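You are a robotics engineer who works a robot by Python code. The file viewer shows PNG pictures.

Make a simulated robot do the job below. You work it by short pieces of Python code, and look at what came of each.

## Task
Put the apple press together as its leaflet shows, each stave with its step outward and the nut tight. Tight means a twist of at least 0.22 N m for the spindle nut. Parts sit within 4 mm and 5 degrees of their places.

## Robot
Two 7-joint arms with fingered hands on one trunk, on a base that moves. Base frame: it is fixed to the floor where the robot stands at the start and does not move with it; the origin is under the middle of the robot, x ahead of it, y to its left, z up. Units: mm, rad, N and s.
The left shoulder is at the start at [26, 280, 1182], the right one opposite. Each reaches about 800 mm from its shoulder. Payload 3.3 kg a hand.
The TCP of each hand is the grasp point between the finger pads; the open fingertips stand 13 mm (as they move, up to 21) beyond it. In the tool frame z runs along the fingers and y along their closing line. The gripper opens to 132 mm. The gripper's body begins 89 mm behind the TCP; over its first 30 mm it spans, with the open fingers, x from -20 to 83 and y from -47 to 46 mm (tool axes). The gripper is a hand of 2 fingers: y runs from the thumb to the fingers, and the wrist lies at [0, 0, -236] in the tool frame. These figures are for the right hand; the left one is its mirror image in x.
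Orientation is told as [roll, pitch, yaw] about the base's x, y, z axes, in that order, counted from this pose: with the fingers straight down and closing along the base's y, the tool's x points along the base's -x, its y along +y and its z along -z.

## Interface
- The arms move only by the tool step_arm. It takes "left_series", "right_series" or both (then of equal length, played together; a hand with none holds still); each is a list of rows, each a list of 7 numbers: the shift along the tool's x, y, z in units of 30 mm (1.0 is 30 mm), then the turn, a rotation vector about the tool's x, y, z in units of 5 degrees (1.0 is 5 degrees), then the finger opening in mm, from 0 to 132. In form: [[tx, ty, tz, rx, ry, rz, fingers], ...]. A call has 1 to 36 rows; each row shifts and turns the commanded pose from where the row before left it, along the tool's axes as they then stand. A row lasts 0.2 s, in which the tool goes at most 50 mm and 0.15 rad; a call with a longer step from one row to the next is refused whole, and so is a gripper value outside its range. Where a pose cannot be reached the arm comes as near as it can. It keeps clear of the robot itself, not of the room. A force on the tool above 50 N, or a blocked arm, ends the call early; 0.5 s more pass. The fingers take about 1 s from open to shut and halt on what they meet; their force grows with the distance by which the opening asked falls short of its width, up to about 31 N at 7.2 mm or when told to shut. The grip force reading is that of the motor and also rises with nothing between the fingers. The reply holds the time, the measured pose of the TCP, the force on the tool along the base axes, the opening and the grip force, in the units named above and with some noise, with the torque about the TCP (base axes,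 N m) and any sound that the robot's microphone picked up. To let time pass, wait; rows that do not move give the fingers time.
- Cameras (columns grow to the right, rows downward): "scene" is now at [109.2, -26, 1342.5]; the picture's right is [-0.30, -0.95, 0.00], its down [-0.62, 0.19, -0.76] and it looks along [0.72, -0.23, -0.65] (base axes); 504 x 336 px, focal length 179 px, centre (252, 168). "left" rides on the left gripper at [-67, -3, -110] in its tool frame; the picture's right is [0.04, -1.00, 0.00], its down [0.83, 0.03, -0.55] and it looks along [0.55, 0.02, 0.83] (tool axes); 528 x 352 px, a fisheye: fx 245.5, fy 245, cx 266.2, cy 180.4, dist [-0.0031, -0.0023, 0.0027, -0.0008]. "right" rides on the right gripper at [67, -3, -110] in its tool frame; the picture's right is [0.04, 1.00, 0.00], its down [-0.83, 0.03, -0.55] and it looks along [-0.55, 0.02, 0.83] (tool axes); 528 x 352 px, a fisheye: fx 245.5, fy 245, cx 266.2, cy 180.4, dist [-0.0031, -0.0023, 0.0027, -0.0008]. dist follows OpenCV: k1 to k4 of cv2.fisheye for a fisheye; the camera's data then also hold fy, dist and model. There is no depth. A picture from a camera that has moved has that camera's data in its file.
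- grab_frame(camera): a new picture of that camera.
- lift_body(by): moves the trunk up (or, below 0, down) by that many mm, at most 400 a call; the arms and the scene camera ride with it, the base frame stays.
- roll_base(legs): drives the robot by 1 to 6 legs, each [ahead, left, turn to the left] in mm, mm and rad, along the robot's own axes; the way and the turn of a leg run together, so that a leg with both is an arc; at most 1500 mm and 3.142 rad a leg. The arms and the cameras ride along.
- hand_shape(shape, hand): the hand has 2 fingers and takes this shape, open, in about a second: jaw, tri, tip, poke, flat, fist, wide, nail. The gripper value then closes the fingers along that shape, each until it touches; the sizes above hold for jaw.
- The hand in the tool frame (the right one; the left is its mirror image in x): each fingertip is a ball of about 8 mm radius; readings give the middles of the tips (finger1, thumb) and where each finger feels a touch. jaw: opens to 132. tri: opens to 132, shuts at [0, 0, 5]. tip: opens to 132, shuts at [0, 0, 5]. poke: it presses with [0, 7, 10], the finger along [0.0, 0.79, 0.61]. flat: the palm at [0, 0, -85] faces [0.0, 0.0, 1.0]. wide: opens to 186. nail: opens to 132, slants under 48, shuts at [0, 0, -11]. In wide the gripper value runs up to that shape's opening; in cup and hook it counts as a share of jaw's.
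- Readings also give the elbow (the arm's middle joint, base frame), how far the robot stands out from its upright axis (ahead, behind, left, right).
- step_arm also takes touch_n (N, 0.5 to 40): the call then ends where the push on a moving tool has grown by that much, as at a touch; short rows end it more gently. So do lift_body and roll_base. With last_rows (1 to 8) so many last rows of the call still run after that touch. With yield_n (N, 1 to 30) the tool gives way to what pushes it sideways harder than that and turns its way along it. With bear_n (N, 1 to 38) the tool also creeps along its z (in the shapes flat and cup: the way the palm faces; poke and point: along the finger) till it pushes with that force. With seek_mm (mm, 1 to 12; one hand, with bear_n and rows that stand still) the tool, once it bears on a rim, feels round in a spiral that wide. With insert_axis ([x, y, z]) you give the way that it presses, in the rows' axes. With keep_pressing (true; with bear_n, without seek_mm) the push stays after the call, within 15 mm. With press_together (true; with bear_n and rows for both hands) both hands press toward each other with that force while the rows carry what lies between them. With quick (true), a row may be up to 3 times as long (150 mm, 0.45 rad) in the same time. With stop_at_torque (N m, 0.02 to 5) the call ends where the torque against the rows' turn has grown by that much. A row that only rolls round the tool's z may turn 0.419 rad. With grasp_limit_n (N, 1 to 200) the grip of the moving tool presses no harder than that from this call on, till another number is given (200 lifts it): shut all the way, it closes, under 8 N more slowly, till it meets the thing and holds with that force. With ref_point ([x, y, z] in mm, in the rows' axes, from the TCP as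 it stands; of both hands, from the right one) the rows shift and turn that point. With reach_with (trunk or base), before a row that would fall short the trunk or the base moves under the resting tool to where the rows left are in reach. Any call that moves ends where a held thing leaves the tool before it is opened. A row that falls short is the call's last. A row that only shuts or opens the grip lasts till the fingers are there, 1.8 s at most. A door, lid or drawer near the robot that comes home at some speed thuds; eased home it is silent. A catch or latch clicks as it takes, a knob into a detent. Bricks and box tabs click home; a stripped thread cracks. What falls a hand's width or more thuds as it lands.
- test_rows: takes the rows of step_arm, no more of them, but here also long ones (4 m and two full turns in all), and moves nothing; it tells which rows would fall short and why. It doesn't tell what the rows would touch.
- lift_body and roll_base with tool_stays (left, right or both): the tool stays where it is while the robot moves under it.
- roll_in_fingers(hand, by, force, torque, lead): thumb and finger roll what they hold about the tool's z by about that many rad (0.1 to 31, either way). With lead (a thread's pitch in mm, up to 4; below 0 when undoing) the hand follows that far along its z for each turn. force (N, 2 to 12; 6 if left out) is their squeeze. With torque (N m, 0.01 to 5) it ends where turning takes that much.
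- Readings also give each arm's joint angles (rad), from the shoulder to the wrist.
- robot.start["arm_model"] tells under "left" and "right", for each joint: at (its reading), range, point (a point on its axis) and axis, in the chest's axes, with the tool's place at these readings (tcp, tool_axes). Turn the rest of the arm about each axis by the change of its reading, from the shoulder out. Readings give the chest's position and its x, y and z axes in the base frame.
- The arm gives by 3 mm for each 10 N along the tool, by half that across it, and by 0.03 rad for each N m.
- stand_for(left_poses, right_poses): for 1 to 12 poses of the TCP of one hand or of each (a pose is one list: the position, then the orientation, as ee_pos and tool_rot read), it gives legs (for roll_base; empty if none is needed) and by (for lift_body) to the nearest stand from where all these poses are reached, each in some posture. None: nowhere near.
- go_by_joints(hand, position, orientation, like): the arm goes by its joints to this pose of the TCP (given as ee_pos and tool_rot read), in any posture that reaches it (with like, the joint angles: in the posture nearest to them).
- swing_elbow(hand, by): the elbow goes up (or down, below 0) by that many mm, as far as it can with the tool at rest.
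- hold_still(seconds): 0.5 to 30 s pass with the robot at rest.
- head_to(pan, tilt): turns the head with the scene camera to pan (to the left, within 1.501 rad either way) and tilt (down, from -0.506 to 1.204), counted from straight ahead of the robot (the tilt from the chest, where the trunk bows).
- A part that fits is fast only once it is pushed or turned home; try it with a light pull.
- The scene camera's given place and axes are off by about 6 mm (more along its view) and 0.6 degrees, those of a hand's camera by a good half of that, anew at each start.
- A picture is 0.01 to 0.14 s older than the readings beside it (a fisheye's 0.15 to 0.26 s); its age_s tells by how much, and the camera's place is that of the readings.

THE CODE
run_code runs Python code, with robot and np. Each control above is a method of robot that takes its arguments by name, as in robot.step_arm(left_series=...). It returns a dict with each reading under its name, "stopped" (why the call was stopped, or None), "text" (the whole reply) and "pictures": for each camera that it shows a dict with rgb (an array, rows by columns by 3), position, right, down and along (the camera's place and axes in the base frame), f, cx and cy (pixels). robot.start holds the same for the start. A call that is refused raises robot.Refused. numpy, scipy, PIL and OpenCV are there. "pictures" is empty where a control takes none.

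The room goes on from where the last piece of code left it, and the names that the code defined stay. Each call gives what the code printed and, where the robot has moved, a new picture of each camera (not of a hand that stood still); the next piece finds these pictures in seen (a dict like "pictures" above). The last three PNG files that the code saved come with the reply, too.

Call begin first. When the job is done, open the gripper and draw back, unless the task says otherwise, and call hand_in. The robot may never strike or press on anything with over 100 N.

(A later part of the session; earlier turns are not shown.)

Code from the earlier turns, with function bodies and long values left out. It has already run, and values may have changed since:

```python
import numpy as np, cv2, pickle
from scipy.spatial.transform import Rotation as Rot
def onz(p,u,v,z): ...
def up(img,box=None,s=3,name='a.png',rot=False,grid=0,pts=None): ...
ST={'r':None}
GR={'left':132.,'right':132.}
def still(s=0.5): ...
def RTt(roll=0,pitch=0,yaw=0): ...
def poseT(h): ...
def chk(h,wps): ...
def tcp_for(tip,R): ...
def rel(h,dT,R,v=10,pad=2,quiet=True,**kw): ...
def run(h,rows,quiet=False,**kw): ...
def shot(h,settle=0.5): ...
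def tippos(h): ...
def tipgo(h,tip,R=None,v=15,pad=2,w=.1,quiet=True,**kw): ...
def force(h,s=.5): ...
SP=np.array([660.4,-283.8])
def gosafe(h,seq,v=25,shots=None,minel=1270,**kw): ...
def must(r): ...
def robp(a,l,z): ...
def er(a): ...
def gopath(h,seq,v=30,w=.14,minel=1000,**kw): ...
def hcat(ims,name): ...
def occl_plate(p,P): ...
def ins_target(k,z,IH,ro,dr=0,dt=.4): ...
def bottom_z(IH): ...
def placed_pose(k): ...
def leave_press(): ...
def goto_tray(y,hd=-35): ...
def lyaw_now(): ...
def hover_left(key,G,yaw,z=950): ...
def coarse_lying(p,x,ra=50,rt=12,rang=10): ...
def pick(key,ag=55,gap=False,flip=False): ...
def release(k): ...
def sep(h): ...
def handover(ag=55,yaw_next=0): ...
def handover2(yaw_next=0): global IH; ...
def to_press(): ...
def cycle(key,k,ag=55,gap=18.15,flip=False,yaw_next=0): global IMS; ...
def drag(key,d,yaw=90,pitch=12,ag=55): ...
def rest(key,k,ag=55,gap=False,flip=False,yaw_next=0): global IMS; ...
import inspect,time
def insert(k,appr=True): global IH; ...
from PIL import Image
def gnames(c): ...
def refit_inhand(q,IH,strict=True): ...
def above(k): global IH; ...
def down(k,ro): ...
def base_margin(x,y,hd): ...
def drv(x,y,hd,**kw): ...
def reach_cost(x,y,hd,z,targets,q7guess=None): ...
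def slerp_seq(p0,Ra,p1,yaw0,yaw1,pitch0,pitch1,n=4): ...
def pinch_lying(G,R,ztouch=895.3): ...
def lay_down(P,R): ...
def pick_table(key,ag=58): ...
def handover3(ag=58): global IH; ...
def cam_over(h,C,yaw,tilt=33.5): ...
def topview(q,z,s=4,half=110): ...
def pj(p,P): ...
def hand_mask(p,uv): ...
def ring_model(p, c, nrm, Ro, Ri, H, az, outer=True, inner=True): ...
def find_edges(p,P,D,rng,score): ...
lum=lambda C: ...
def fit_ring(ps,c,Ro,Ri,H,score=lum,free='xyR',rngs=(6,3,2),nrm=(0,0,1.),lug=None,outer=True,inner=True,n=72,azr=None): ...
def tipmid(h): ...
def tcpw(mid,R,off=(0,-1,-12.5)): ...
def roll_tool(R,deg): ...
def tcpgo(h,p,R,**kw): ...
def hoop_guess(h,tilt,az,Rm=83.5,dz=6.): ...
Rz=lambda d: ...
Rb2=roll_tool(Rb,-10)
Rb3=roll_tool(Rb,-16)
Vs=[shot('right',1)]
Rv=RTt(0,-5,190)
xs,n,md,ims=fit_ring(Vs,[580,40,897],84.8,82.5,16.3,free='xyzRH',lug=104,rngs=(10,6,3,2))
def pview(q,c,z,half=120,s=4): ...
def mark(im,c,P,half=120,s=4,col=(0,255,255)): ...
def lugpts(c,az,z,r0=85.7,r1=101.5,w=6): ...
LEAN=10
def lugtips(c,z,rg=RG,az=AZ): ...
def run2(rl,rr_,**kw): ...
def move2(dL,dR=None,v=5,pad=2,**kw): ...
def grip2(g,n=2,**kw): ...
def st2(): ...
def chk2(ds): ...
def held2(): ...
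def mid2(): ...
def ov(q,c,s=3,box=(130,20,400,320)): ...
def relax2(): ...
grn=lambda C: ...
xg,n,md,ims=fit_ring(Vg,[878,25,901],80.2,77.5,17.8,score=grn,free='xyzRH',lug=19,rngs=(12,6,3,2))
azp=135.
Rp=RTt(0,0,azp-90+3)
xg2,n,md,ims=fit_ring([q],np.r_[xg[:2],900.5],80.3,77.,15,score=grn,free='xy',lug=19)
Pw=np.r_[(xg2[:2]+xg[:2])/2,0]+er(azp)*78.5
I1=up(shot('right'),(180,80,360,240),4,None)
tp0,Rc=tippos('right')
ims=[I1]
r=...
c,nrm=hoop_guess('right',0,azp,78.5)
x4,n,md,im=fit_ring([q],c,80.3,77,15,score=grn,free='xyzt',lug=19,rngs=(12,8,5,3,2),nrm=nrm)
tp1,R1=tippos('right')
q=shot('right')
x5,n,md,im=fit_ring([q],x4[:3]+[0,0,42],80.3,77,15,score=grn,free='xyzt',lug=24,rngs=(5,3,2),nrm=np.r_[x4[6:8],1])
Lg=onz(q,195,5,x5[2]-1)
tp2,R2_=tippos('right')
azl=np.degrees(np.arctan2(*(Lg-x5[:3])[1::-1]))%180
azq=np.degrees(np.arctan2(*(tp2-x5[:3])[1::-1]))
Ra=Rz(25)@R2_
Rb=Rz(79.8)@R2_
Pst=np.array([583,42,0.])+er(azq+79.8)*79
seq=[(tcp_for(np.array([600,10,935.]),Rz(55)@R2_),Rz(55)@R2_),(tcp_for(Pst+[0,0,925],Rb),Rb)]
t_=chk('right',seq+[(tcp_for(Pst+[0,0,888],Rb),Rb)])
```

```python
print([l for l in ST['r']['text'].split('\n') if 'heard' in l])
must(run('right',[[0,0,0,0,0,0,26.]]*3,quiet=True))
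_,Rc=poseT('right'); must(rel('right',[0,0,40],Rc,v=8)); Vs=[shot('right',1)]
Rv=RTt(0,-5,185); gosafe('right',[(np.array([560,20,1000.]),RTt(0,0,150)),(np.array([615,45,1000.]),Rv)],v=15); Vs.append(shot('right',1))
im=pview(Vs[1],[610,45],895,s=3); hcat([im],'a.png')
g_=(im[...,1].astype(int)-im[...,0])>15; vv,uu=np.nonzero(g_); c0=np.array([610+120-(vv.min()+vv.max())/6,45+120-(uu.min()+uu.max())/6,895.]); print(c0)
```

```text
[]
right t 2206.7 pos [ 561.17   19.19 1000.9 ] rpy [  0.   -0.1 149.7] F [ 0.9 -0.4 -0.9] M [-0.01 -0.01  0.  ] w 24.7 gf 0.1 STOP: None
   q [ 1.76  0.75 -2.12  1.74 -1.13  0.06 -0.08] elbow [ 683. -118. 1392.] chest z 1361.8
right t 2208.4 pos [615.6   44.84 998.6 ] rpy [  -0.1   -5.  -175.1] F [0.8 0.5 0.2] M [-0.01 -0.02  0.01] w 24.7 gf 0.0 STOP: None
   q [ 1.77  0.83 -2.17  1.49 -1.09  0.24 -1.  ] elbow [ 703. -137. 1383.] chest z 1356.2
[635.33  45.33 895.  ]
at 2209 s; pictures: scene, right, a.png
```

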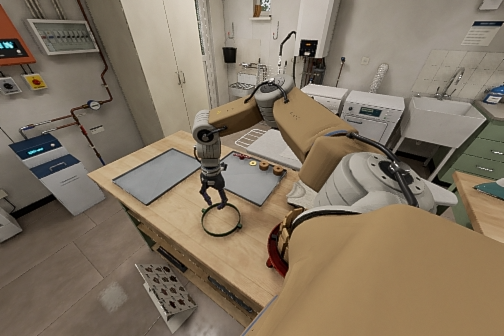

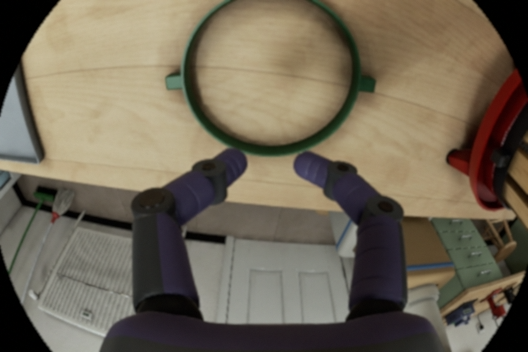

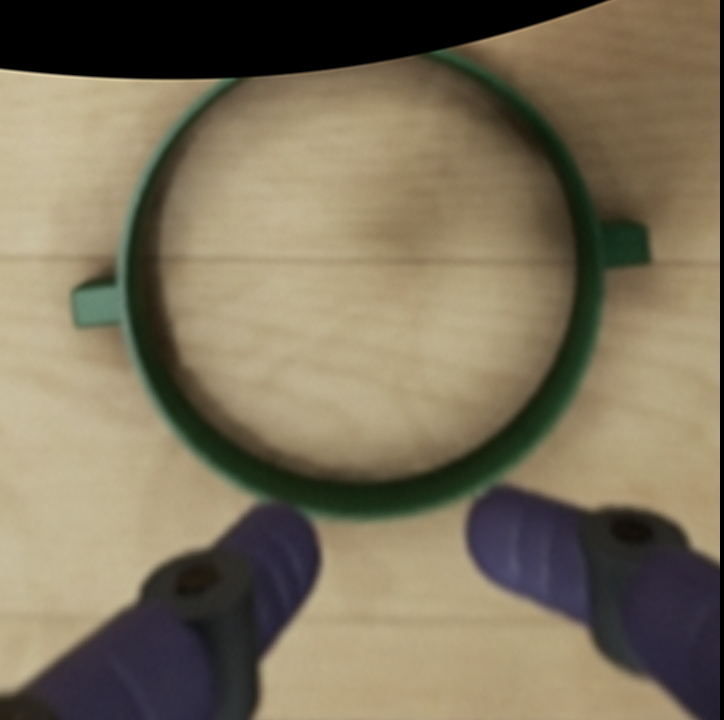

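```python
xs,n,md,ims=fit_ring(Vs,[637,45,896],80.3,77,15,score=grn,free='xyzRH',lug=96,rngs=(10,6,3,2)); print(xs,n,md)
La=onz(Vs[1],167,85,xs[2]-1); Lb=onz(Vs[1],375,87,xs[2]-1); azl=np.degrees(np.arctan2(*(La-Lb)[1::-1])); print(La,Lb,azl)
azp=azl+90; Rp=RTt(0,0,azp-90); Pw=np.r_[xs[:2],0]+er(azp)*78.7
gosafe('right',[(np.array([580,40,970.]),RTt(0,0,140)),(tcp_for(Pw+[0,0,925],Rp),Rp)],v=15); shot('right')
must(tipgo('right',Pw+[0,0,903],Rp,v=6,touch_n=2))
r=tipgo('right',Pw+[0,0,884],Rp,v=1,touch_n=2); print(tippos('right')[0]); assert r['stopped'] and tippos('right')[0][2]<892
_,Rc=poseT('right'); must(rel('right',[0,0,1.5],Rc,v=1))
for g in (16,8,0): run('right',[[0,0,0,0,0,0,float(g)]]*2,quiet=True)
tp0,Rc=tippos('right'); dA=104.6-azl
must(tipgo('right',np.array([585,42,tp0[2]+1])+er(azp+dA)*78.7,Rz(dA)@Rc,v=4,w=.02)); print(force('right'))
for g in(8,16,26): run('right',[[0,0,0,0,0,0,float(g)]]*2,quiet=True)
_,Rc=poseT('right'); must(rel('right',[0,0,70],Rc,v=8)); Vs=[shot('right',1)]
Rv=RTt(0,-5,190); gosafe('right',[(np.array([560,30,1000.]),RTt(0,0,150)),(np.array([590,40,1000.]),Rv)],v=15); Vs.append(shot('right',1))
xs,n,md,ims=fit_ring(Vs,[585,42,896],80.3,77,15,score=grn,free='xyzRH',lug=104,rngs=(12,6,3,2)); print(xs,n,md)
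hcat(ims+[mark(pview(Vs[1],xs,xs[2],s=3),xs,lugpts(xs,104.6,xs[2],80,95),s=3)],'a.png')
```

```text
[638.22  44.5  897.24  78.81  76.45  13.51   0.     0.  ] [104, 100] 0.45877524404634
[625.57 138.96 896.24] [648.   -51.4  896.24] 96.72250331473285
right t 2211.4 pos [579.45  39.38 970.5 ] rpy [ -0.1  -0.1 140.1] F [-0.1 -0.5 -0.3] M [-0.02 -0.    0.01] w 24.7 gf 0.0 STOP: None
   q [ 1.62  0.75 -2.    1.54 -1.16  0.04 -0.08] elbow [ 682. -120. 1357.] chest z 1356.1
right t 2213.1 pos [557.47  35.79 928.8 ] rpy [ 0.2  0.3 96.6] F [0.1 0.  1.1] M [0.01 0.   0.  ] w 24.7 gf 0.1 STOP: None
   q [ 1.43  0.7  -1.88  1.46 -1.16 -0.07  0.64] elbow [ 670. -112. 1322.] chest z 1363.3
right t 2218.7 pos [560.55  35.   894.6 ] rpy [ 0.1 -0.5 96.8] F [ 0.2 -0.4 -0.3] M [ 0.   -0.05 -0.01] w 25.1 gf 0.0 STOP: stopped in row 15 (right hand): the force on the tool changed by as much as was asked; the commanded pose now lies on the row's line, as far along as the tool got
[560.54  35.04 890.  ]
[-0.17 -0.31 -0.51]
right t 2235.3 pos [ 560.97   30.78 1000.9 ] rpy [ -0.1  -0.3 149.7] F [-0.5  0.6  0.1] M [ 0.01  0.   -0.01] w 27.1 gf 0.0 STOP: None
   q [ 1.67  0.76 -1.96  1.66 -1.24  0.04 -0.15] elbow [ 687. -122. 1372.] chest z 1361.1
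right t 2237.0 pos [588.52  39.36 999.9 ] rpy [  -0.1   -5.  -169.9] F [-0.3 -0.1 -0.2] M [-0.01 -0.   -0.03] w 27.1 gf 0.1 STOP: None
   q [ 1.71  0.82 -2.05  1.54 -1.14  0.17 -1.03] elbow [ 698. -132. 1380.] chest z 1361.1
[585.9   37.57 896.05  79.51  76.59  12.43   0.     0.  ] [104, 106] 0.2896438204082814
at 2238 s; pictures: scene, right
```

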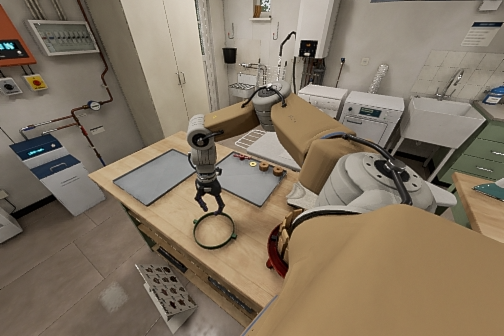

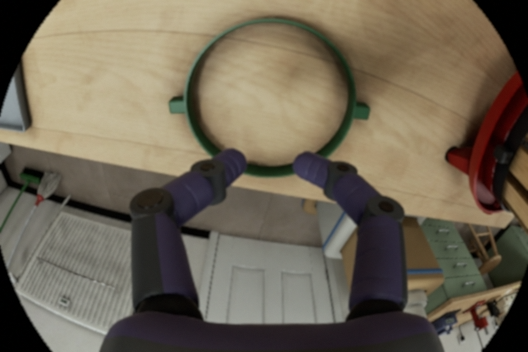

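```python
La=onz(Vs[1],169,107.5,xs[2]-1); Lb=onz(Vs[1],368,113.5,xs[2]-1); AZg=np.degrees(np.arctan2(*(La-Lb)[1::-1])); print(La,Lb,AZg,np.linalg.norm(La-Lb))
I0=mark(pview(Vs[1],xs,xs[2]-1,s=3),xs,lugpts(xs,AZg,xs[2],80,95),s=3)
gosafe('right',[(np.array([560,10,1100.]),RTt(0,0,165)),(robp(380,-160,1165),RTt(0,0,170))],v=25)
drv(120,-340,90); drv(120,-300,18); drv(157,-158,18); robot.head_to(pan=0.1,tilt=0.85)
RG=88.5; RL=RTt(0,LEAN,AZg); RRt=RTt(0,-LEAN,AZg); pl_,pr_=lugtips(xs,950,RG,AZg)
seqL=[(np.array([530,170,1080.]),RTt(0,5,110)),(tcp_for(pl_,RL),RL)]
seqR=[(np.array([570,-120,1150.]),RTt(0,-5,100)),(np.array([590,-60,1080.]),RRt),(tcp_for(pr_,RRt),RRt)]
print(chk('left',seqL+[(pl_-[0,0,58],RL)])); print(chk('right',seqR+[(pr_-[0,0,58],RRt)]))
must(run('left',[[0,0,0,0,0,0,26.]]*3,quiet=True))
gopath('left',seqL,v=20); gopath('right',seqR,v=20)
ql=shot('left',1); qr=shot('right',0); ims=[]
for q_ in (ql,qr):
    x_,n,md,im=fit_ring([q_],xs[:3],79.8,76.8,14,score=grn,free='xy',lug=AZg); print(x_[:3],n,md)
    ims.append(mark(pview(q_,xs,xs[2]-1,s=3),xs,lugpts(x_,AZg,xs[2],80,95),s=3))
    if q_ is ql: cL=x_[:3]
    else: cR=x_[:3]
hcat([I0]+ims,'b.png')
```

```text
[567.16 133.3  895.05] [602.   -56.55 895.05] 100.39890102712172 193.0218301394209
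right t 2239.5 pos [ 560.47    9.13 1100.4 ] rpy [ -0.1   0.1 164.9] F [-0.  -0.2  0.5] M [-0.    0.02 -0.03] w 27.1 gf 0.0 STOP: None
   q [ 2.05  0.79 -2.11  1.88 -1.29  0.25 -0.28] elbow [ 694. -146. 1455.] chest z 1362.8
right t 2242.1 pos [ 382.1    15.49 1164.5 ] rpy [  0.    0.2 169.9] F [ 0.1  0.1 -0.4] M [0.01 0.   0.  ] w 27.1 gf 0.1 STOP: None
   q [ 2.16  0.27 -2.    1.76 -1.21  0.5   0.07] elbow [ 555. -100. 1516.] chest z 1362.7
base [ 121.7 -341.4   89.8] STOP None
base [ 121.3 -301.3   18.5] STOP None
base [ 152.  -158.7   18.5] STOP None
every row is in reach
every row is in reach
[586.46  36.59 896.05] [89] 0.2615885054224609
[586.52  39.01 896.05] [84] 0.32939368813753933
at 2261 s; pictures: scene, right, left
```

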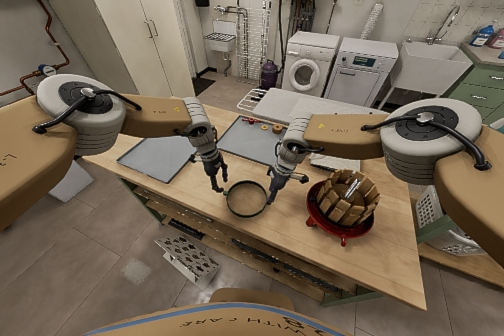

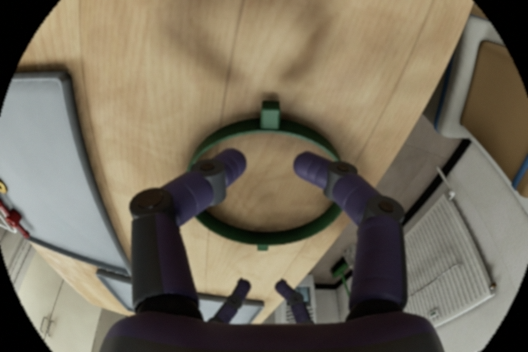

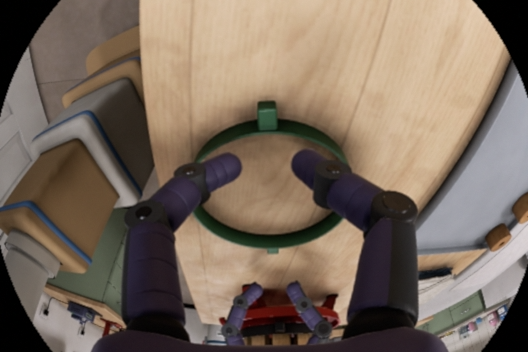

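```python
import os
print([(f_,os.path.getsize(f_),time.time()-os.path.getmtime(f_)) for f_ in os.listdir('.') if f_.endswith('.png')][:20])
print([i_.shape for i_ in [I0]+ims])
hcat(ims,'a.png')
```

```text
[('a.png', 948846, 61.36834454536438), ('c.png', 363036, 5902.30858039856), ('b.png', 1046822, 10.616391658782959)]
[(720, 720, 3), (720, 720, 3), (720, 720, 3)]
at 2261 s; pictures: a.png
```

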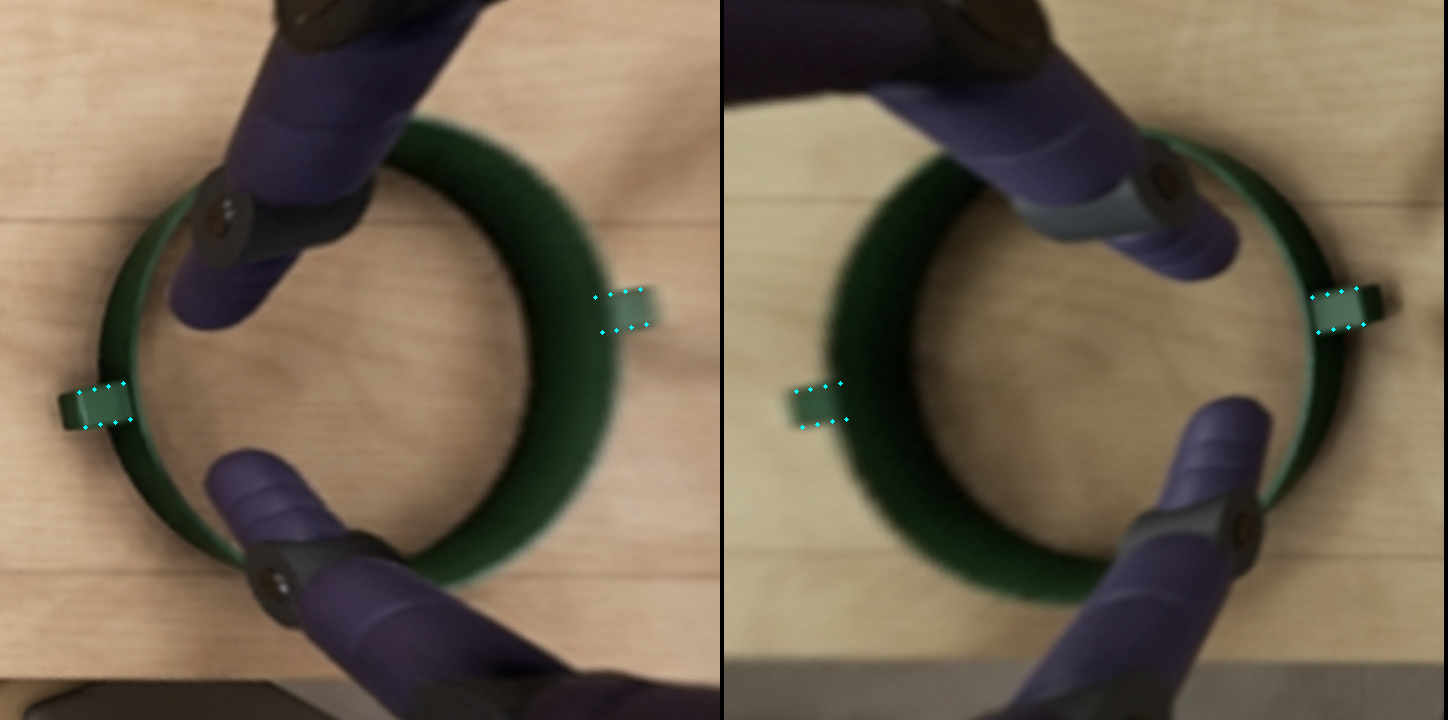

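```python
AZ=AZg
tl_,_=lugtips(cL,0,RG,AZ); _,tr_=lugtips(cR,0,RG,AZ)
for h_,t_,R_ in(('left',tl_,RL),('right',tr_,RRt)):
    must(tipgo(h_,t_+[0,0,906],R_,v=8,touch_n=2.5)); shot(h_)
    r=tipgo(h_,t_+[0,0,885],R_,v=1.2,touch_n=2); print(h_,tippos(h_)[0]-t_); assert r['stopped'] and tippos(h_)[0][2]<893
ql=shot('left'); qr=shot('right',0); I1=[up(ql,(200,110,340,220),3,None),up(qr,(200,110,340,220),3,None)]
move2([0,0,-.7],v=1); st2()
grip2(18,grasp_limit_n=22); grip2(13); grip2(2,4); st2()
move2([0,0,8],v=1.5); st2(); ql=shot('left'); qr=shot('right',0); I2=[up(ql,(200,110,340,220),3,None),up(qr,(200,110,340,220),3,None)]
still(8); st2(); ql=shot('left'); qr=shot('right',0); I3=[up(ql,(200,110,340,220),3,None),up(qr,(200,110,340,220),3,None)]
Image.fromarray(np.vstack([np.hstack(I_) for I_ in(I1,I2,I3)])).save('a.png')
```

```text
left t 2267.9 pos [569.14 125.02 894.2 ] rpy [ -0.2  10.  100.6] F [-0.3 -0.6  1.5] M [ 0.    0.04 -0.01] w 26.2 gf 0.0 STOP: stopped in row 15 (left hand): the force on the tool changed by as much as was asked; the commanded pose now lies on the row's line, as far along as the tool got
left [ -1.18   0.59 889.67]
right t 2274.9 pos [601.57 -46.93 895.4 ] rpy [ -0.2 -10.1 100.6] F [ 0.2  0.1 -0.2] M [-0.03  0.02  0.02] w 27.1 gf 0.1 STOP: stopped in row 15 (right hand): the force on the tool changed by as much as was asked; the commanded pose now lies on the row's line, as far along as the tool got
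right [ -1.07   1.9  890.87]
left [570.4 124.6 889.7] F [-0.1 -0.8  0.4] w 27.7 gf 0.0 None
right [601.2 -46.6 890. ] F [ 0.  -0.1  3.4] w 26.0 gf 0.0 [[5.4, 19.5, 13.9], None]
left [570.4 124.6 889.7] F [0.4 0.4 0.9] w 14.7 gf 22.0 [[0.4, 6.2, 2.8], [-0.5, -7.5, 3.1]]
right [601.2 -46.6 890. ] F [ 0.4 -1.  -1. ] w 15.4 gf 22.6 [[-0.2, 5.4, 3.3], [0.6, -8.4, 3.0]]
left [570.  124.2 898. ] F [ 0.4 -0.4 -2.1] w 14.3 gf 21.7 [[-0.3, 6.6, 2.9], [0.2, -7.3, 2.6]]
right [601.3 -47.1 897.8] F [-0.4 -0.4 -0.5] w 15.4 gf 22.3 [[0.3, 6.7, 2.6], [-0.2, -7.9, 3.4]]
left [570.1 124.2 898.2] F [ 0.4  0.3 -0.8] w 14.3 gf 21.7 [[0.1, 6.5, 3.1], [0.5, -6.5, 3.3]]
right [601.6 -47.1 897.4] F [ 0.7  1.3 -0.9] w 15.4 gf 22.1 [[0.0, 5.8, 2.8], [0.0, -8.0, 2.6]]
at 2294 s; pictures: scene, right, left, a.png
```

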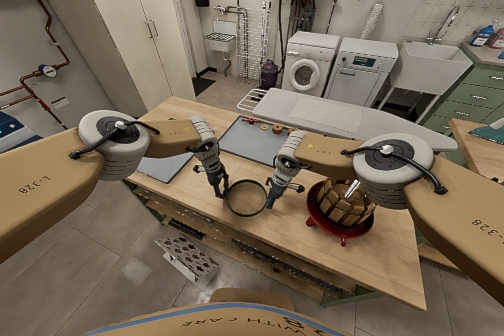

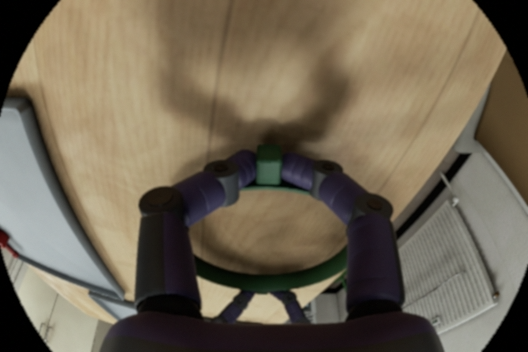

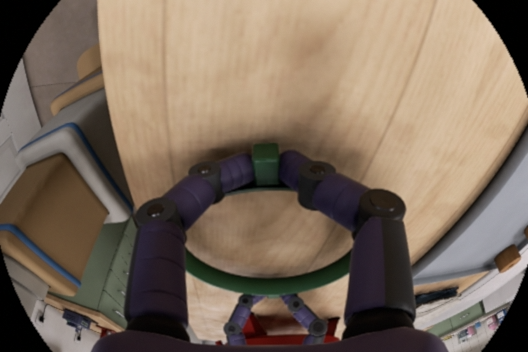

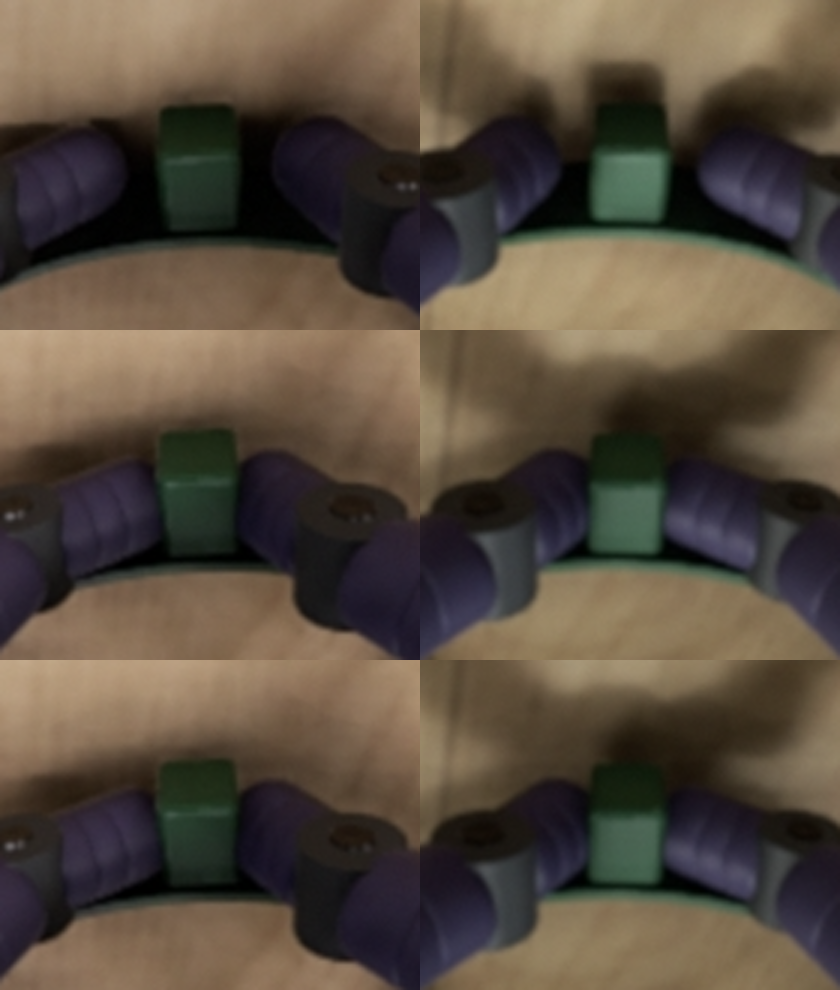

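```python
def turn2(deg,n=8,pad=2,**kw):
    m_=mid2(); out=[]
    for h in('left','right'):
        p_,R_=poseT(h); p1=m_+Rz(deg)@(p_-m_)
        rows=[]; Rk=R_.copy(); dR=Rz(deg/n)
        for i in range(n):
            rows.append(list(Rk.T@(p1-p_)/n/30)+list(np.degrees(Rot.from_matrix(Rk.T@dR@Rk).as_rotvec())/5)+[GR[h]]); Rk=dR@Rk
        out.append(rows+[[0,0,0,0,0,0,GR[h]]]*pad)
    return run2(*out,**kw)
must(turn2(104.6-AZ)); AZ=104.6; st2(); held2()
must(move2([0,0,110],v=5)); relax2(); st2(); held2()
must(move2([0,0,122],v=5)); relax2(); st2(); held2()
assert min(tippos('left')[0][2],tippos('right')[0][2])>1125
drv(160,-300,18.5); still(.5); held2()
drv(180,-465,18.3); st2(); held2(); robot.head_to(pan=0.0,tilt=0.75)
must(move2(np.r_[np.array([659.3,-284.8])-mid2()[:2],0],v=5)); relax2(); held2()
must(move2([0,0,1076-mid2()[2]],v=4,touch_n=4)); relax2(); st2(); held2(); d=tippos('left')[0]-tippos('right')[0]; print(mid2(),np.degrees(np.arctan2(d[1],d[0])))
ql=shot('left'); qr=shot('right',0); hcat([ov(ql,SP+[-1.1,-1]),ov(qr,SP+[-1.1,-1])],'a.png')
```

```text
left [563.9 122.8 898.1] F [-0.3  0.8 -0.8] w 14.3 gf 21.9 [[0.0, 7.3, 3.0], [0.1, -7.1, 3.0]]
right [608.  -45.9 897.2] F [ 0.6 -1.  -0.5] w 15.4 gf 22.2 [[0.5, 6.0, 2.7], [0.1, -7.9, 3.1]]
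left [ 563.9  122.  1009. ] F [-0.1  1.3 -1.6] w 14.3 gf 21.9 [[-0.3, 6.5, 3.8], [0.1, -7.0, 3.0]]
right [ 607.8  -46.  1007.3] F [ 0.6 -1.  -1.1] w 15.4 gf 22.4 [[0.0, 5.5, 3.2], [0.8, -7.8, 2.5]]
left [ 562.9  122.2 1131.3] F [ 0.5  2.4 -1. ] w 14.3 gf 22.3 [[-0.2, 7.7, 2.8], [-0.1, -7.2, 2.9]]
right [ 608.2  -46.4 1129.9] F [ 0.4 -2.6 -2.2] w 14.9 gf 22.0 [[-0.3, 5.9, 3.2], [0.6, -8.1, 3.6]]
base [ 160.2 -301.2   18.5] STOP None
base [ 180.4 -468.    18.5] STOP None
left [ 588.  -188.1 1132.1] F [ 0.8  0.3 -1.7] w 14.3 gf 21.6 [[-0.2, 6.8, 3.2], [0.3, -7.3, 2.7]]
right [ 633.4 -355.3 1130.6] F [-0.6 -0.9 -1. ] w 14.8 gf 22.2 [[0.2, 6.7, 3.3], [-0.2, -7.7, 3.5]]
left [ 639.  -199.8 1076.1] F [-0.2  1.1 -0.8] w 14.2 gf 22.1 [[0.4, 7.2, 2.1], [-0.5, -7.2, 3.2]]
right [ 683.5 -366.4 1075.5] F [-0.1 -1.4 -1.8] w 14.9 gf 22.1 [[0.5, 6.3, 3.6], [0.0, -8.5, 3.3]]
[ 661.25 -283.08 1075.81] 104.96704887270195
at 2326 s; pictures: scene, right, left, a.png
```

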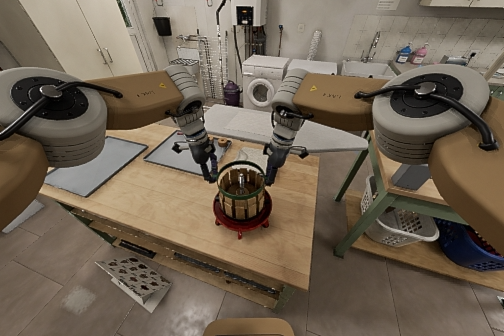

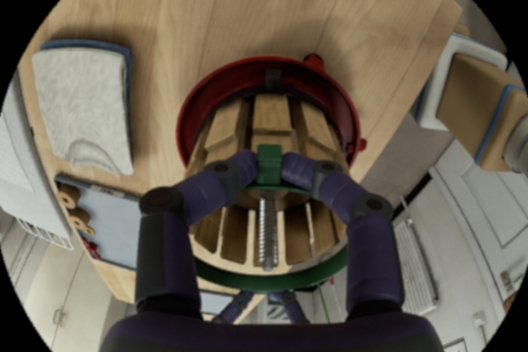

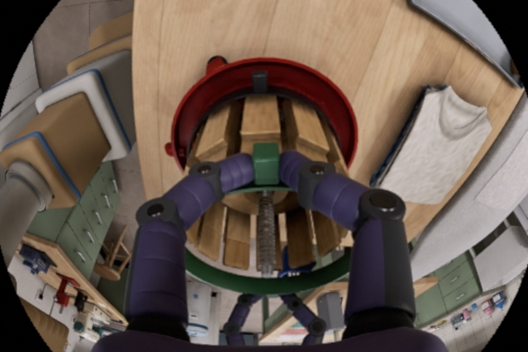

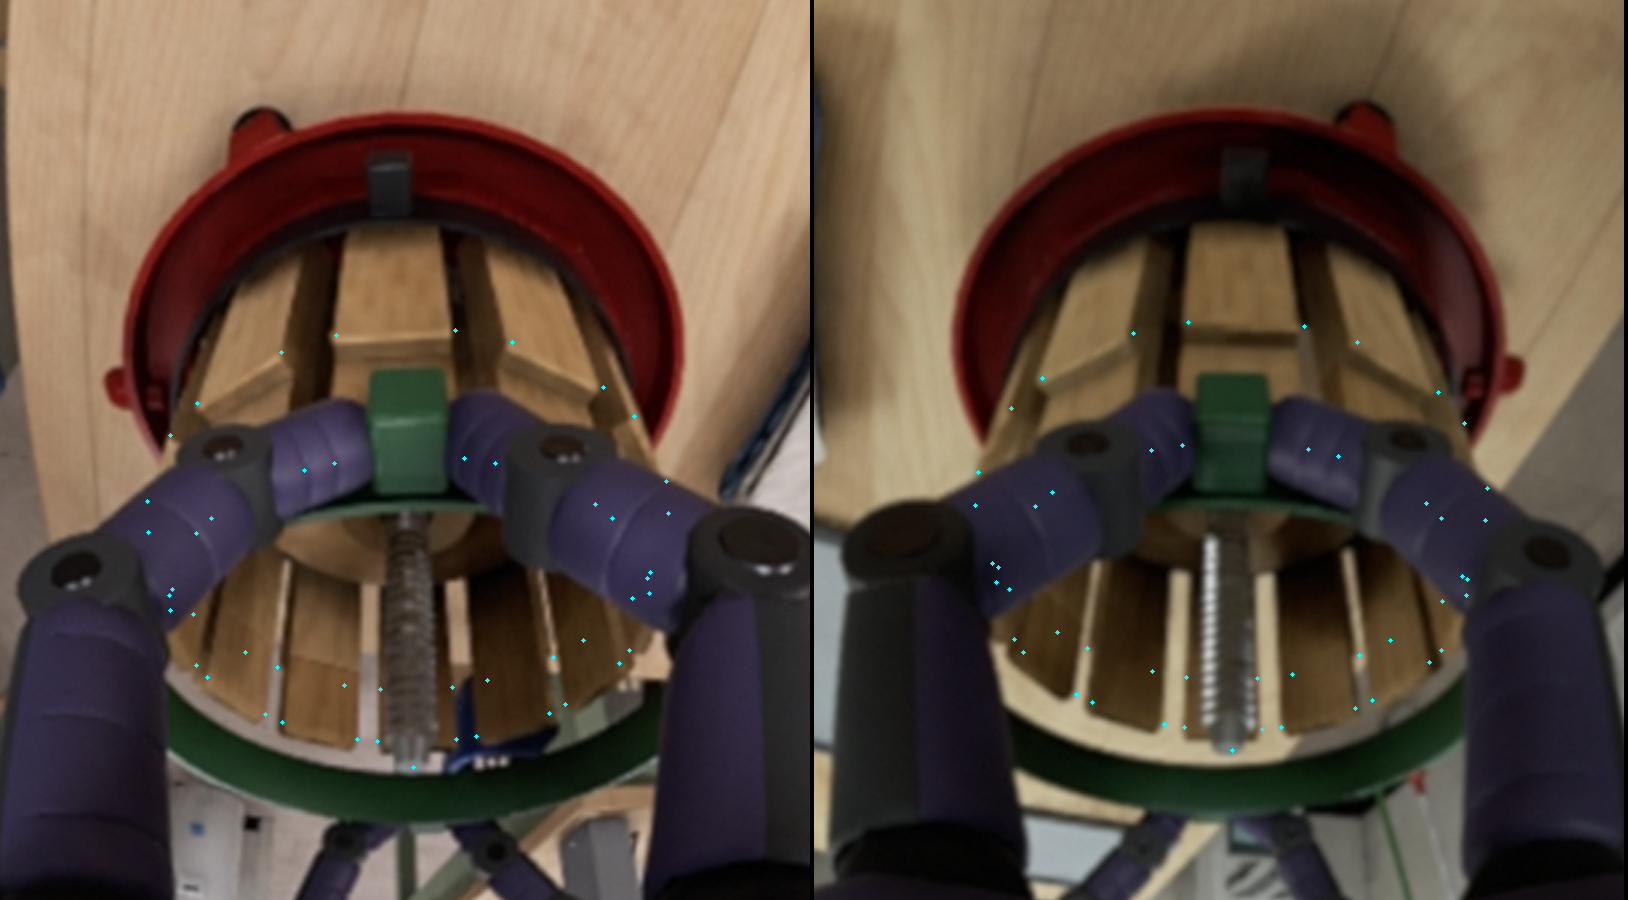

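```python
must(move2([-1.8,-1.5,0],v=1)); st2()
r=move2([0,0,1054-mid2()[2]],v=.8,touch_n=3); st2(); held2(); print(mid2())
if not r['stopped']:
    r=move2([0,0,1032-mid2()[2]],v=.8,touch_n=3); st2(); print(mid2())
ql=shot('left'); qr=shot('right',0); hcat([up(ql,(130,20,400,320),3,None),up(qr,(130,20,400,320),3,None)],'a.png')
ps=robot.grab_frame(camera='scene')['pictures']['scene']; hcat([up(ps,(190,140,300,250),7,None)],'b.png')
```

```text
left [ 638.3 -200.5 1076. ] F [-0.2 -0.6 -0.5] w 14.2 gf 22.0 [[0.0, 6.7, 3.4], [-0.6, -7.2, 2.4]]
right [ 682.1 -368.3 1075.4] F [-0.3  0.7 -1.2] w 14.9 gf 22.0 [[0.0, 6.5, 2.8], [-0.2, -8.1, 2.9]]
STOP stopped in row 20 (left hand): the force on the tool changed by as much as was asked; the commanded pose now l
left [ 638.  -201.6 1062.6] F [-1.   2.6 -1.9] w 14.2 gf 21.9 [[0.3, 7.3, 2.9], [0.0, -6.5, 2.6]]
right [ 683.1 -368.5 1061.9] F [ 0.3 -1.9 -1.3] w 14.8 gf 21.8 [[-0.3, 6.6, 2.8], [0.1, -8.2, 2.5]]
[ 660.56 -285.03 1062.22]
at 2333 s; pictures: scene, right, left, a.png, b.png
```

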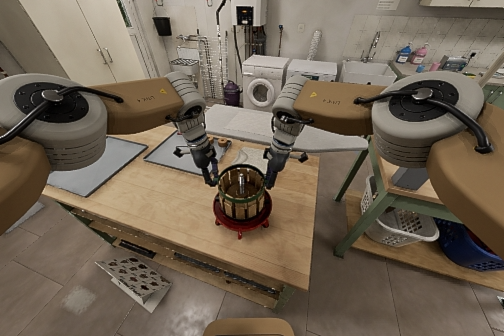

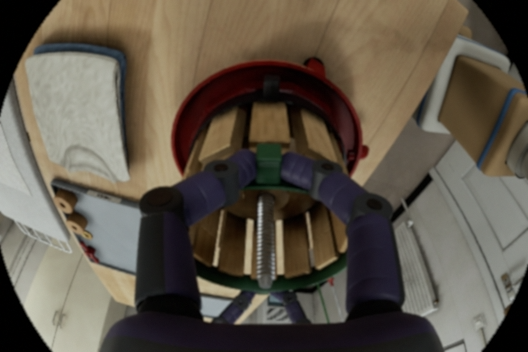

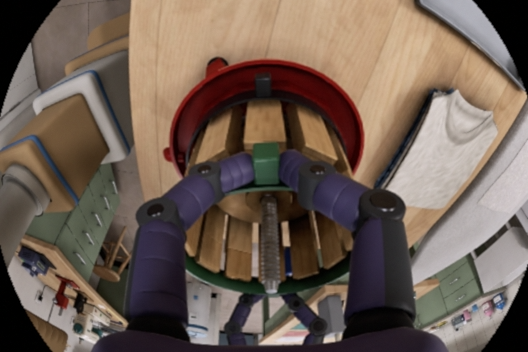

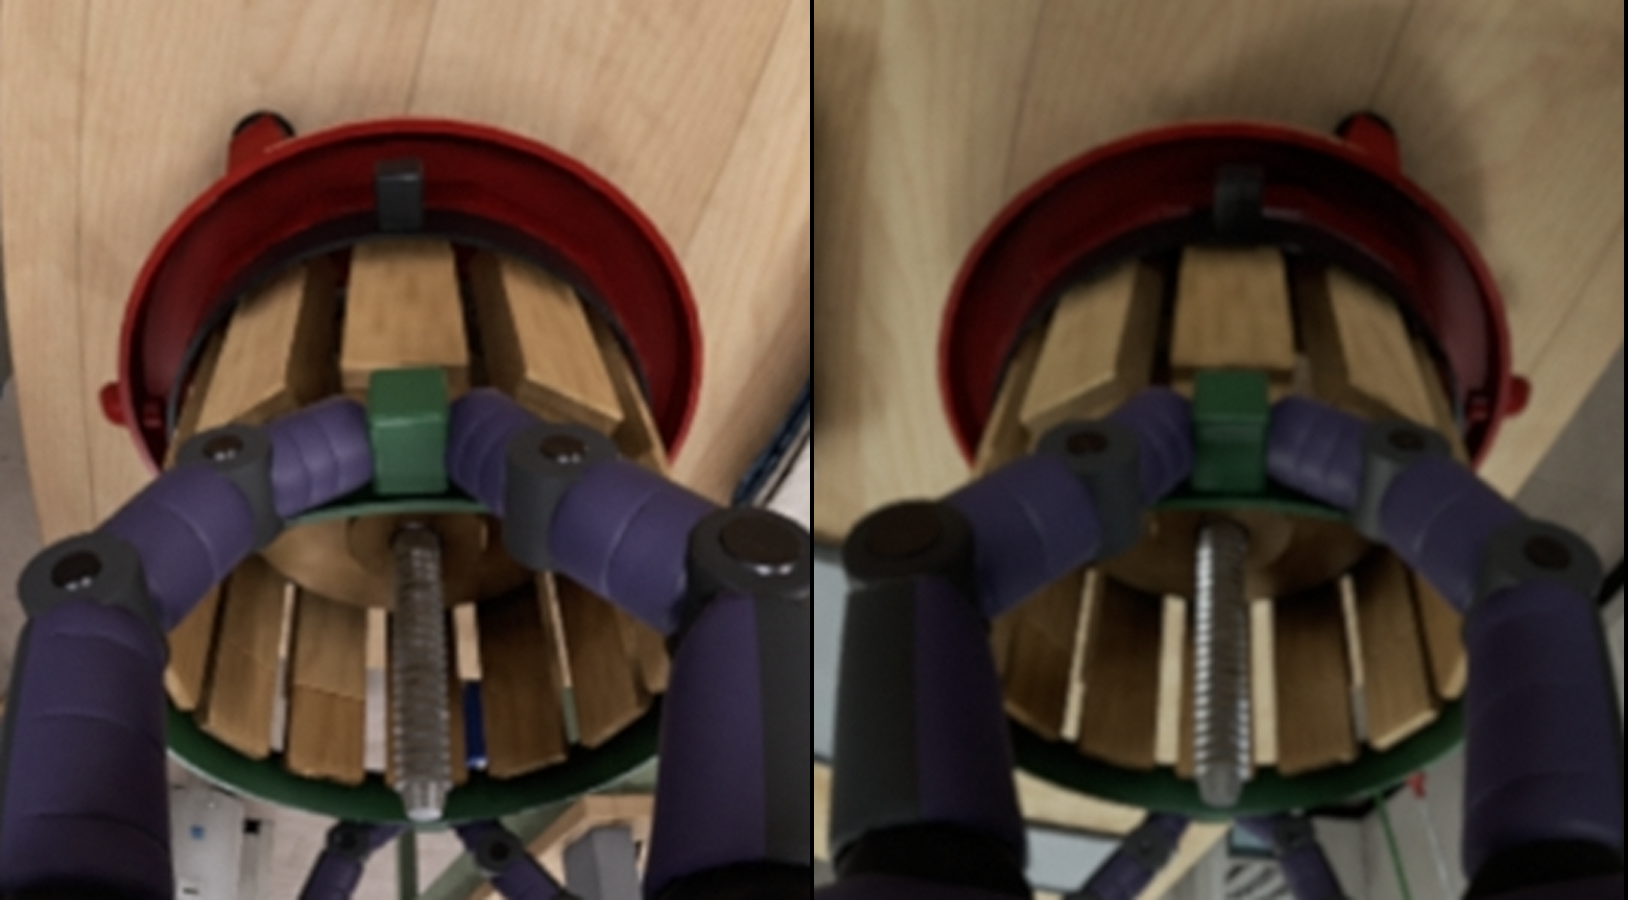

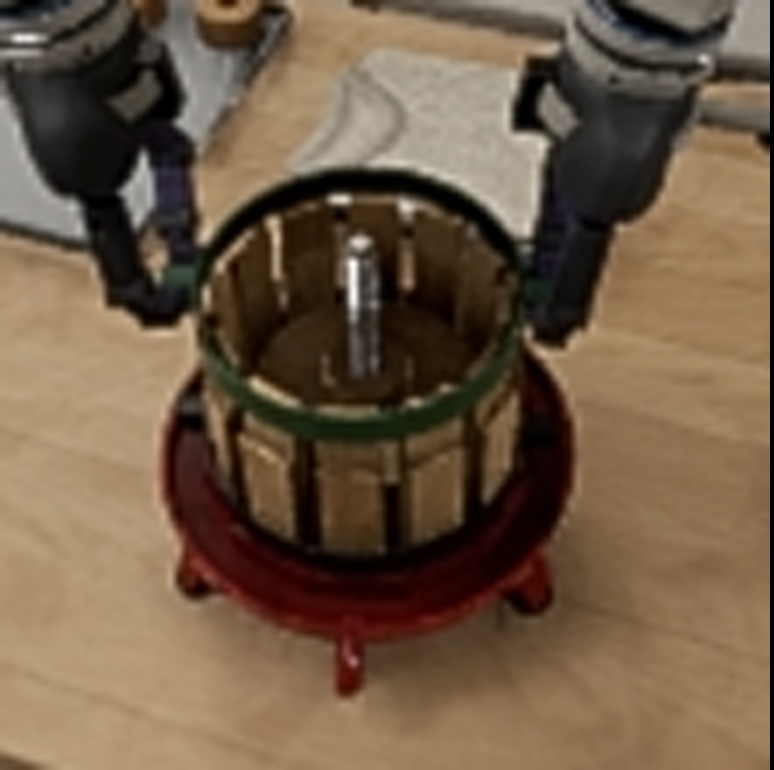

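```python
for i in range(4):
    r=move2([0,0,max(1033-mid2()[2],-22)],v=.8,touch_n=3); st2(); print(mid2())
    fz=[ST['r'][h+'_contact_force'][2] for h in('left','right')]
    if max(fz)>0 or mid2()[2]<1040: break
    relax2()
ql=shot('left'); qr=shot('right',0); hcat([up(ql,(130,20,400,320),3,None),up(qr,(130,20,400,320),3,None)],'a.png')
ps=robot.grab_frame(camera='scene')['pictures']['scene']; hcat([up(ps,(190,140,300,250),7,None)],'b.png')
```

```text
STOP stopped in row 18 (right hand): the force on the tool changed by as much as was asked; the commanded pose now 
left [ 639.8 -200.  1050.5] F [-0.7  4.4 -1.3] w 14.2 gf 21.9 [[-0.2, 6.7, 3.8], [0.3, -6.7, 3.7]]
right [ 681.9 -369.2 1049.2] F [ 1.4 -4.1 -0.8] w 14.7 gf 22.2 [[-0.2, 5.2, 2.4], [0.2, -8.2, 3.0]]
[ 660.82 -284.61 1049.82]
STOP stopped in row 18 (right hand): the force on the tool changed by as much as was asked; the commanded pose now 
left [ 639.3 -201.6 1038.9] F [-0.7  3.8 -0.3] w 14.3 gf 21.5 [[-0.1, 7.1, 3.0], [0.2, -7.2, 2.8]]
right [ 681.7 -369.7 1037.7] F [ 0.8 -3.7 -0.5] w 14.9 gf 21.4 [[-0.1, 6.6, 2.9], [-0.2, -7.8, 3.2]]
[ 660.51 -285.67 1038.27]
at 2344 s; pictures: scene, right, left, a.png, b.png
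```

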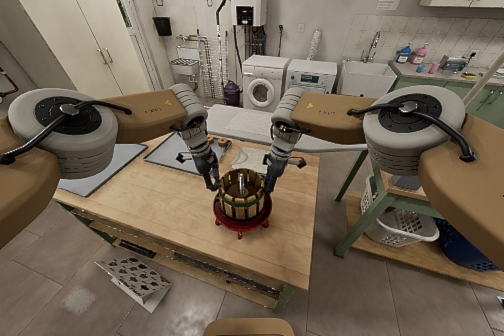

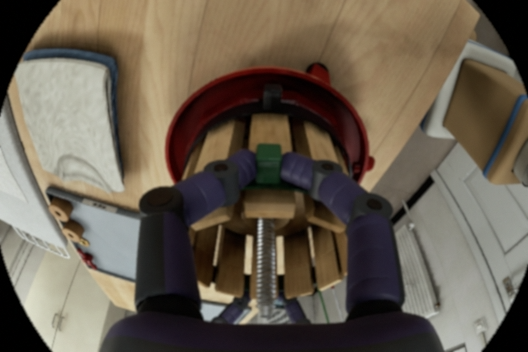

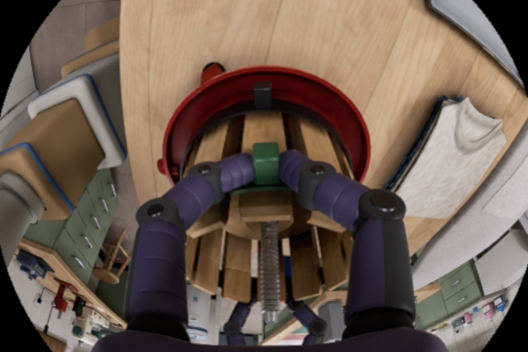

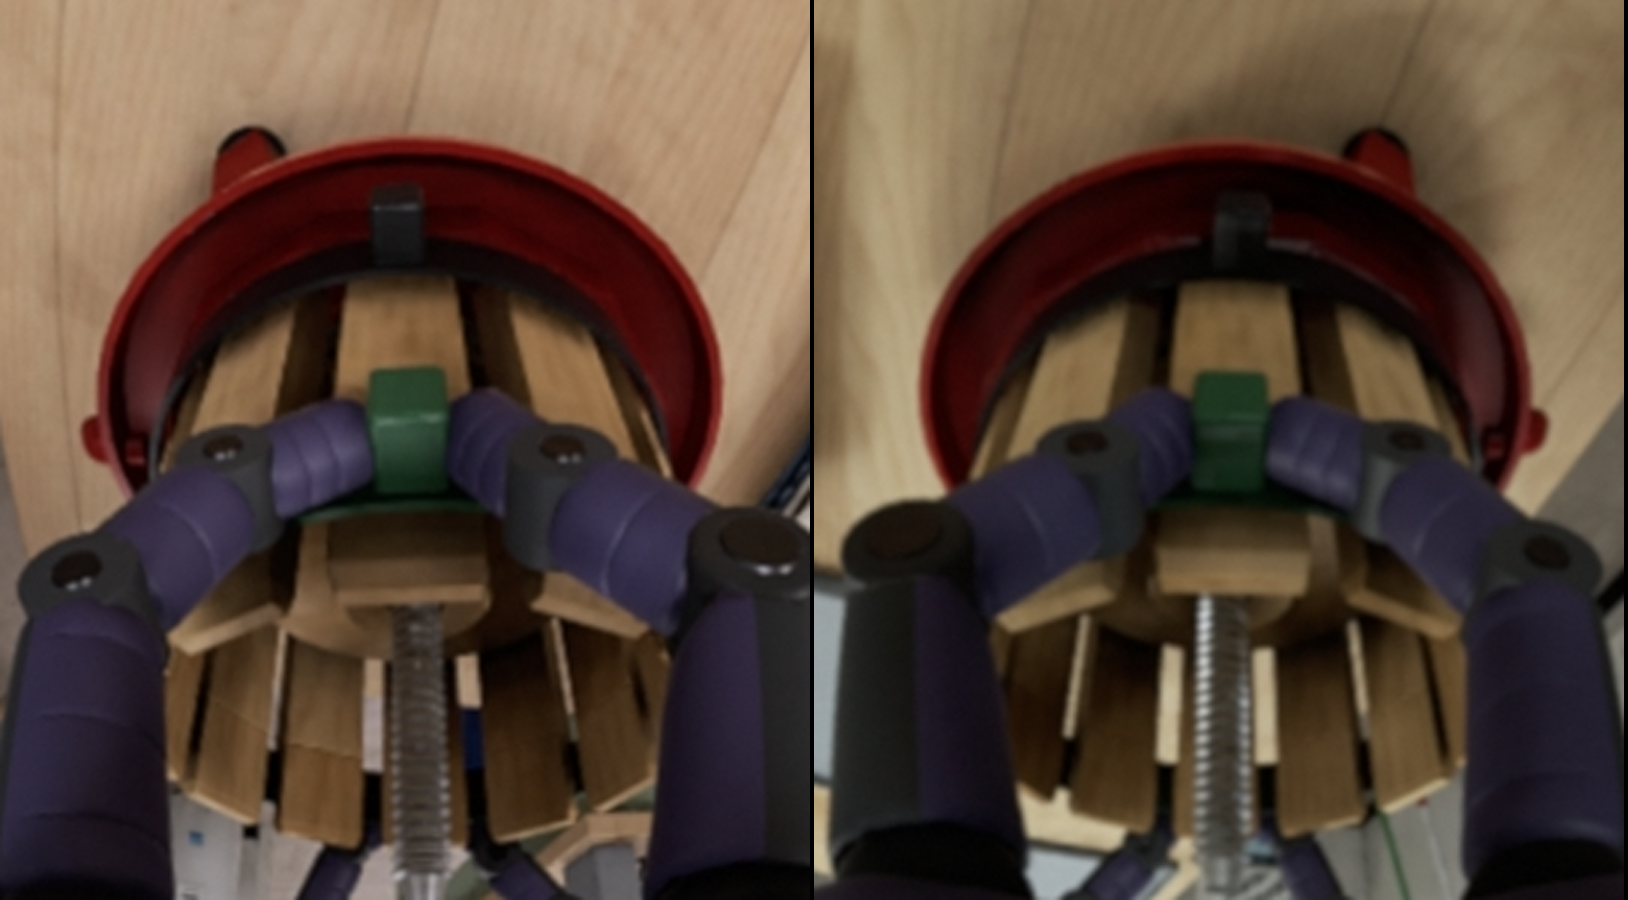

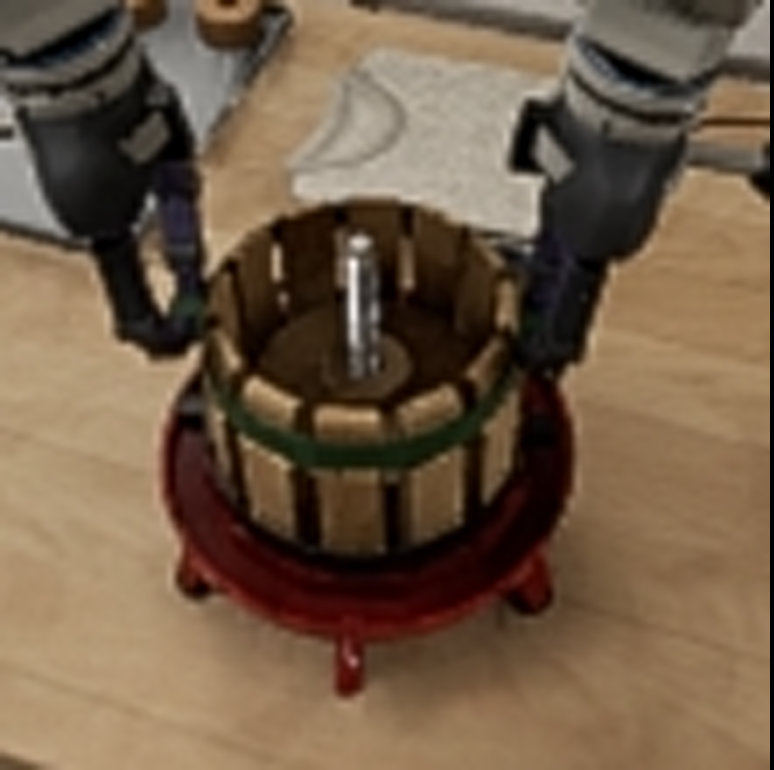

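```python
relax2(); move2([0,0,-1.5],v=.5); st2()
move2([0,0,.5],v=.5); grip2(17,2); grip2(25,2); st2()
must(move2(np.r_[(er(AZ)*14)[:2],10],np.r_[(-er(AZ)*14)[:2],10],v=3,touch_n=3))
must(move2(np.r_[(er(AZ)*30)[:2],-25],np.r_[(-er(AZ)*30)[:2],-25],v=5,touch_n=3))
ql=shot('left'); qr=shot('right',0); ims=[]
for q_,a0 in((ql,104.6),(qr,284.6)):
    A_1=np.radians(np.linspace(a0-60,a0+60,25))
    P=np.vstack([np.stack([660+r_0*np.cos(A_1),-284.5+r_0*np.sin(A_1),np.full(25,z_)],1) for r_0,z_ in((85.7,949.3),(80,1028),(80,1044))])
    ims.append(up(q_,(130,60,400,300),3,None,pts=pj(q_,P)))
hcat(ims,'a.png')
```

```text
left [ 638.8 -200.8 1037.5] F [-0.9  3.6  0.2] w 14.3 gf 21.8 [[0.3, 6.2, 2.4], [-0.4, -7.1, 2.7]]
right [ 682.1 -369.6 1036.4] F [ 1.6 -3.4  2.2] w 14.9 gf 22.2 [[-0.2, 6.0, 2.2], [0.7, -8.1, 3.1]]
left [ 638.9 -201.  1038.2] F [0. 0. 0.] w 25.0 gf 0.1 None
right [ 681.9 -369.7 1036.9] F [-0.5 -0.8 -0.7] w 23.4 gf 0.1 None
at 2356 s; pictures: scene, right, left, a.png
```

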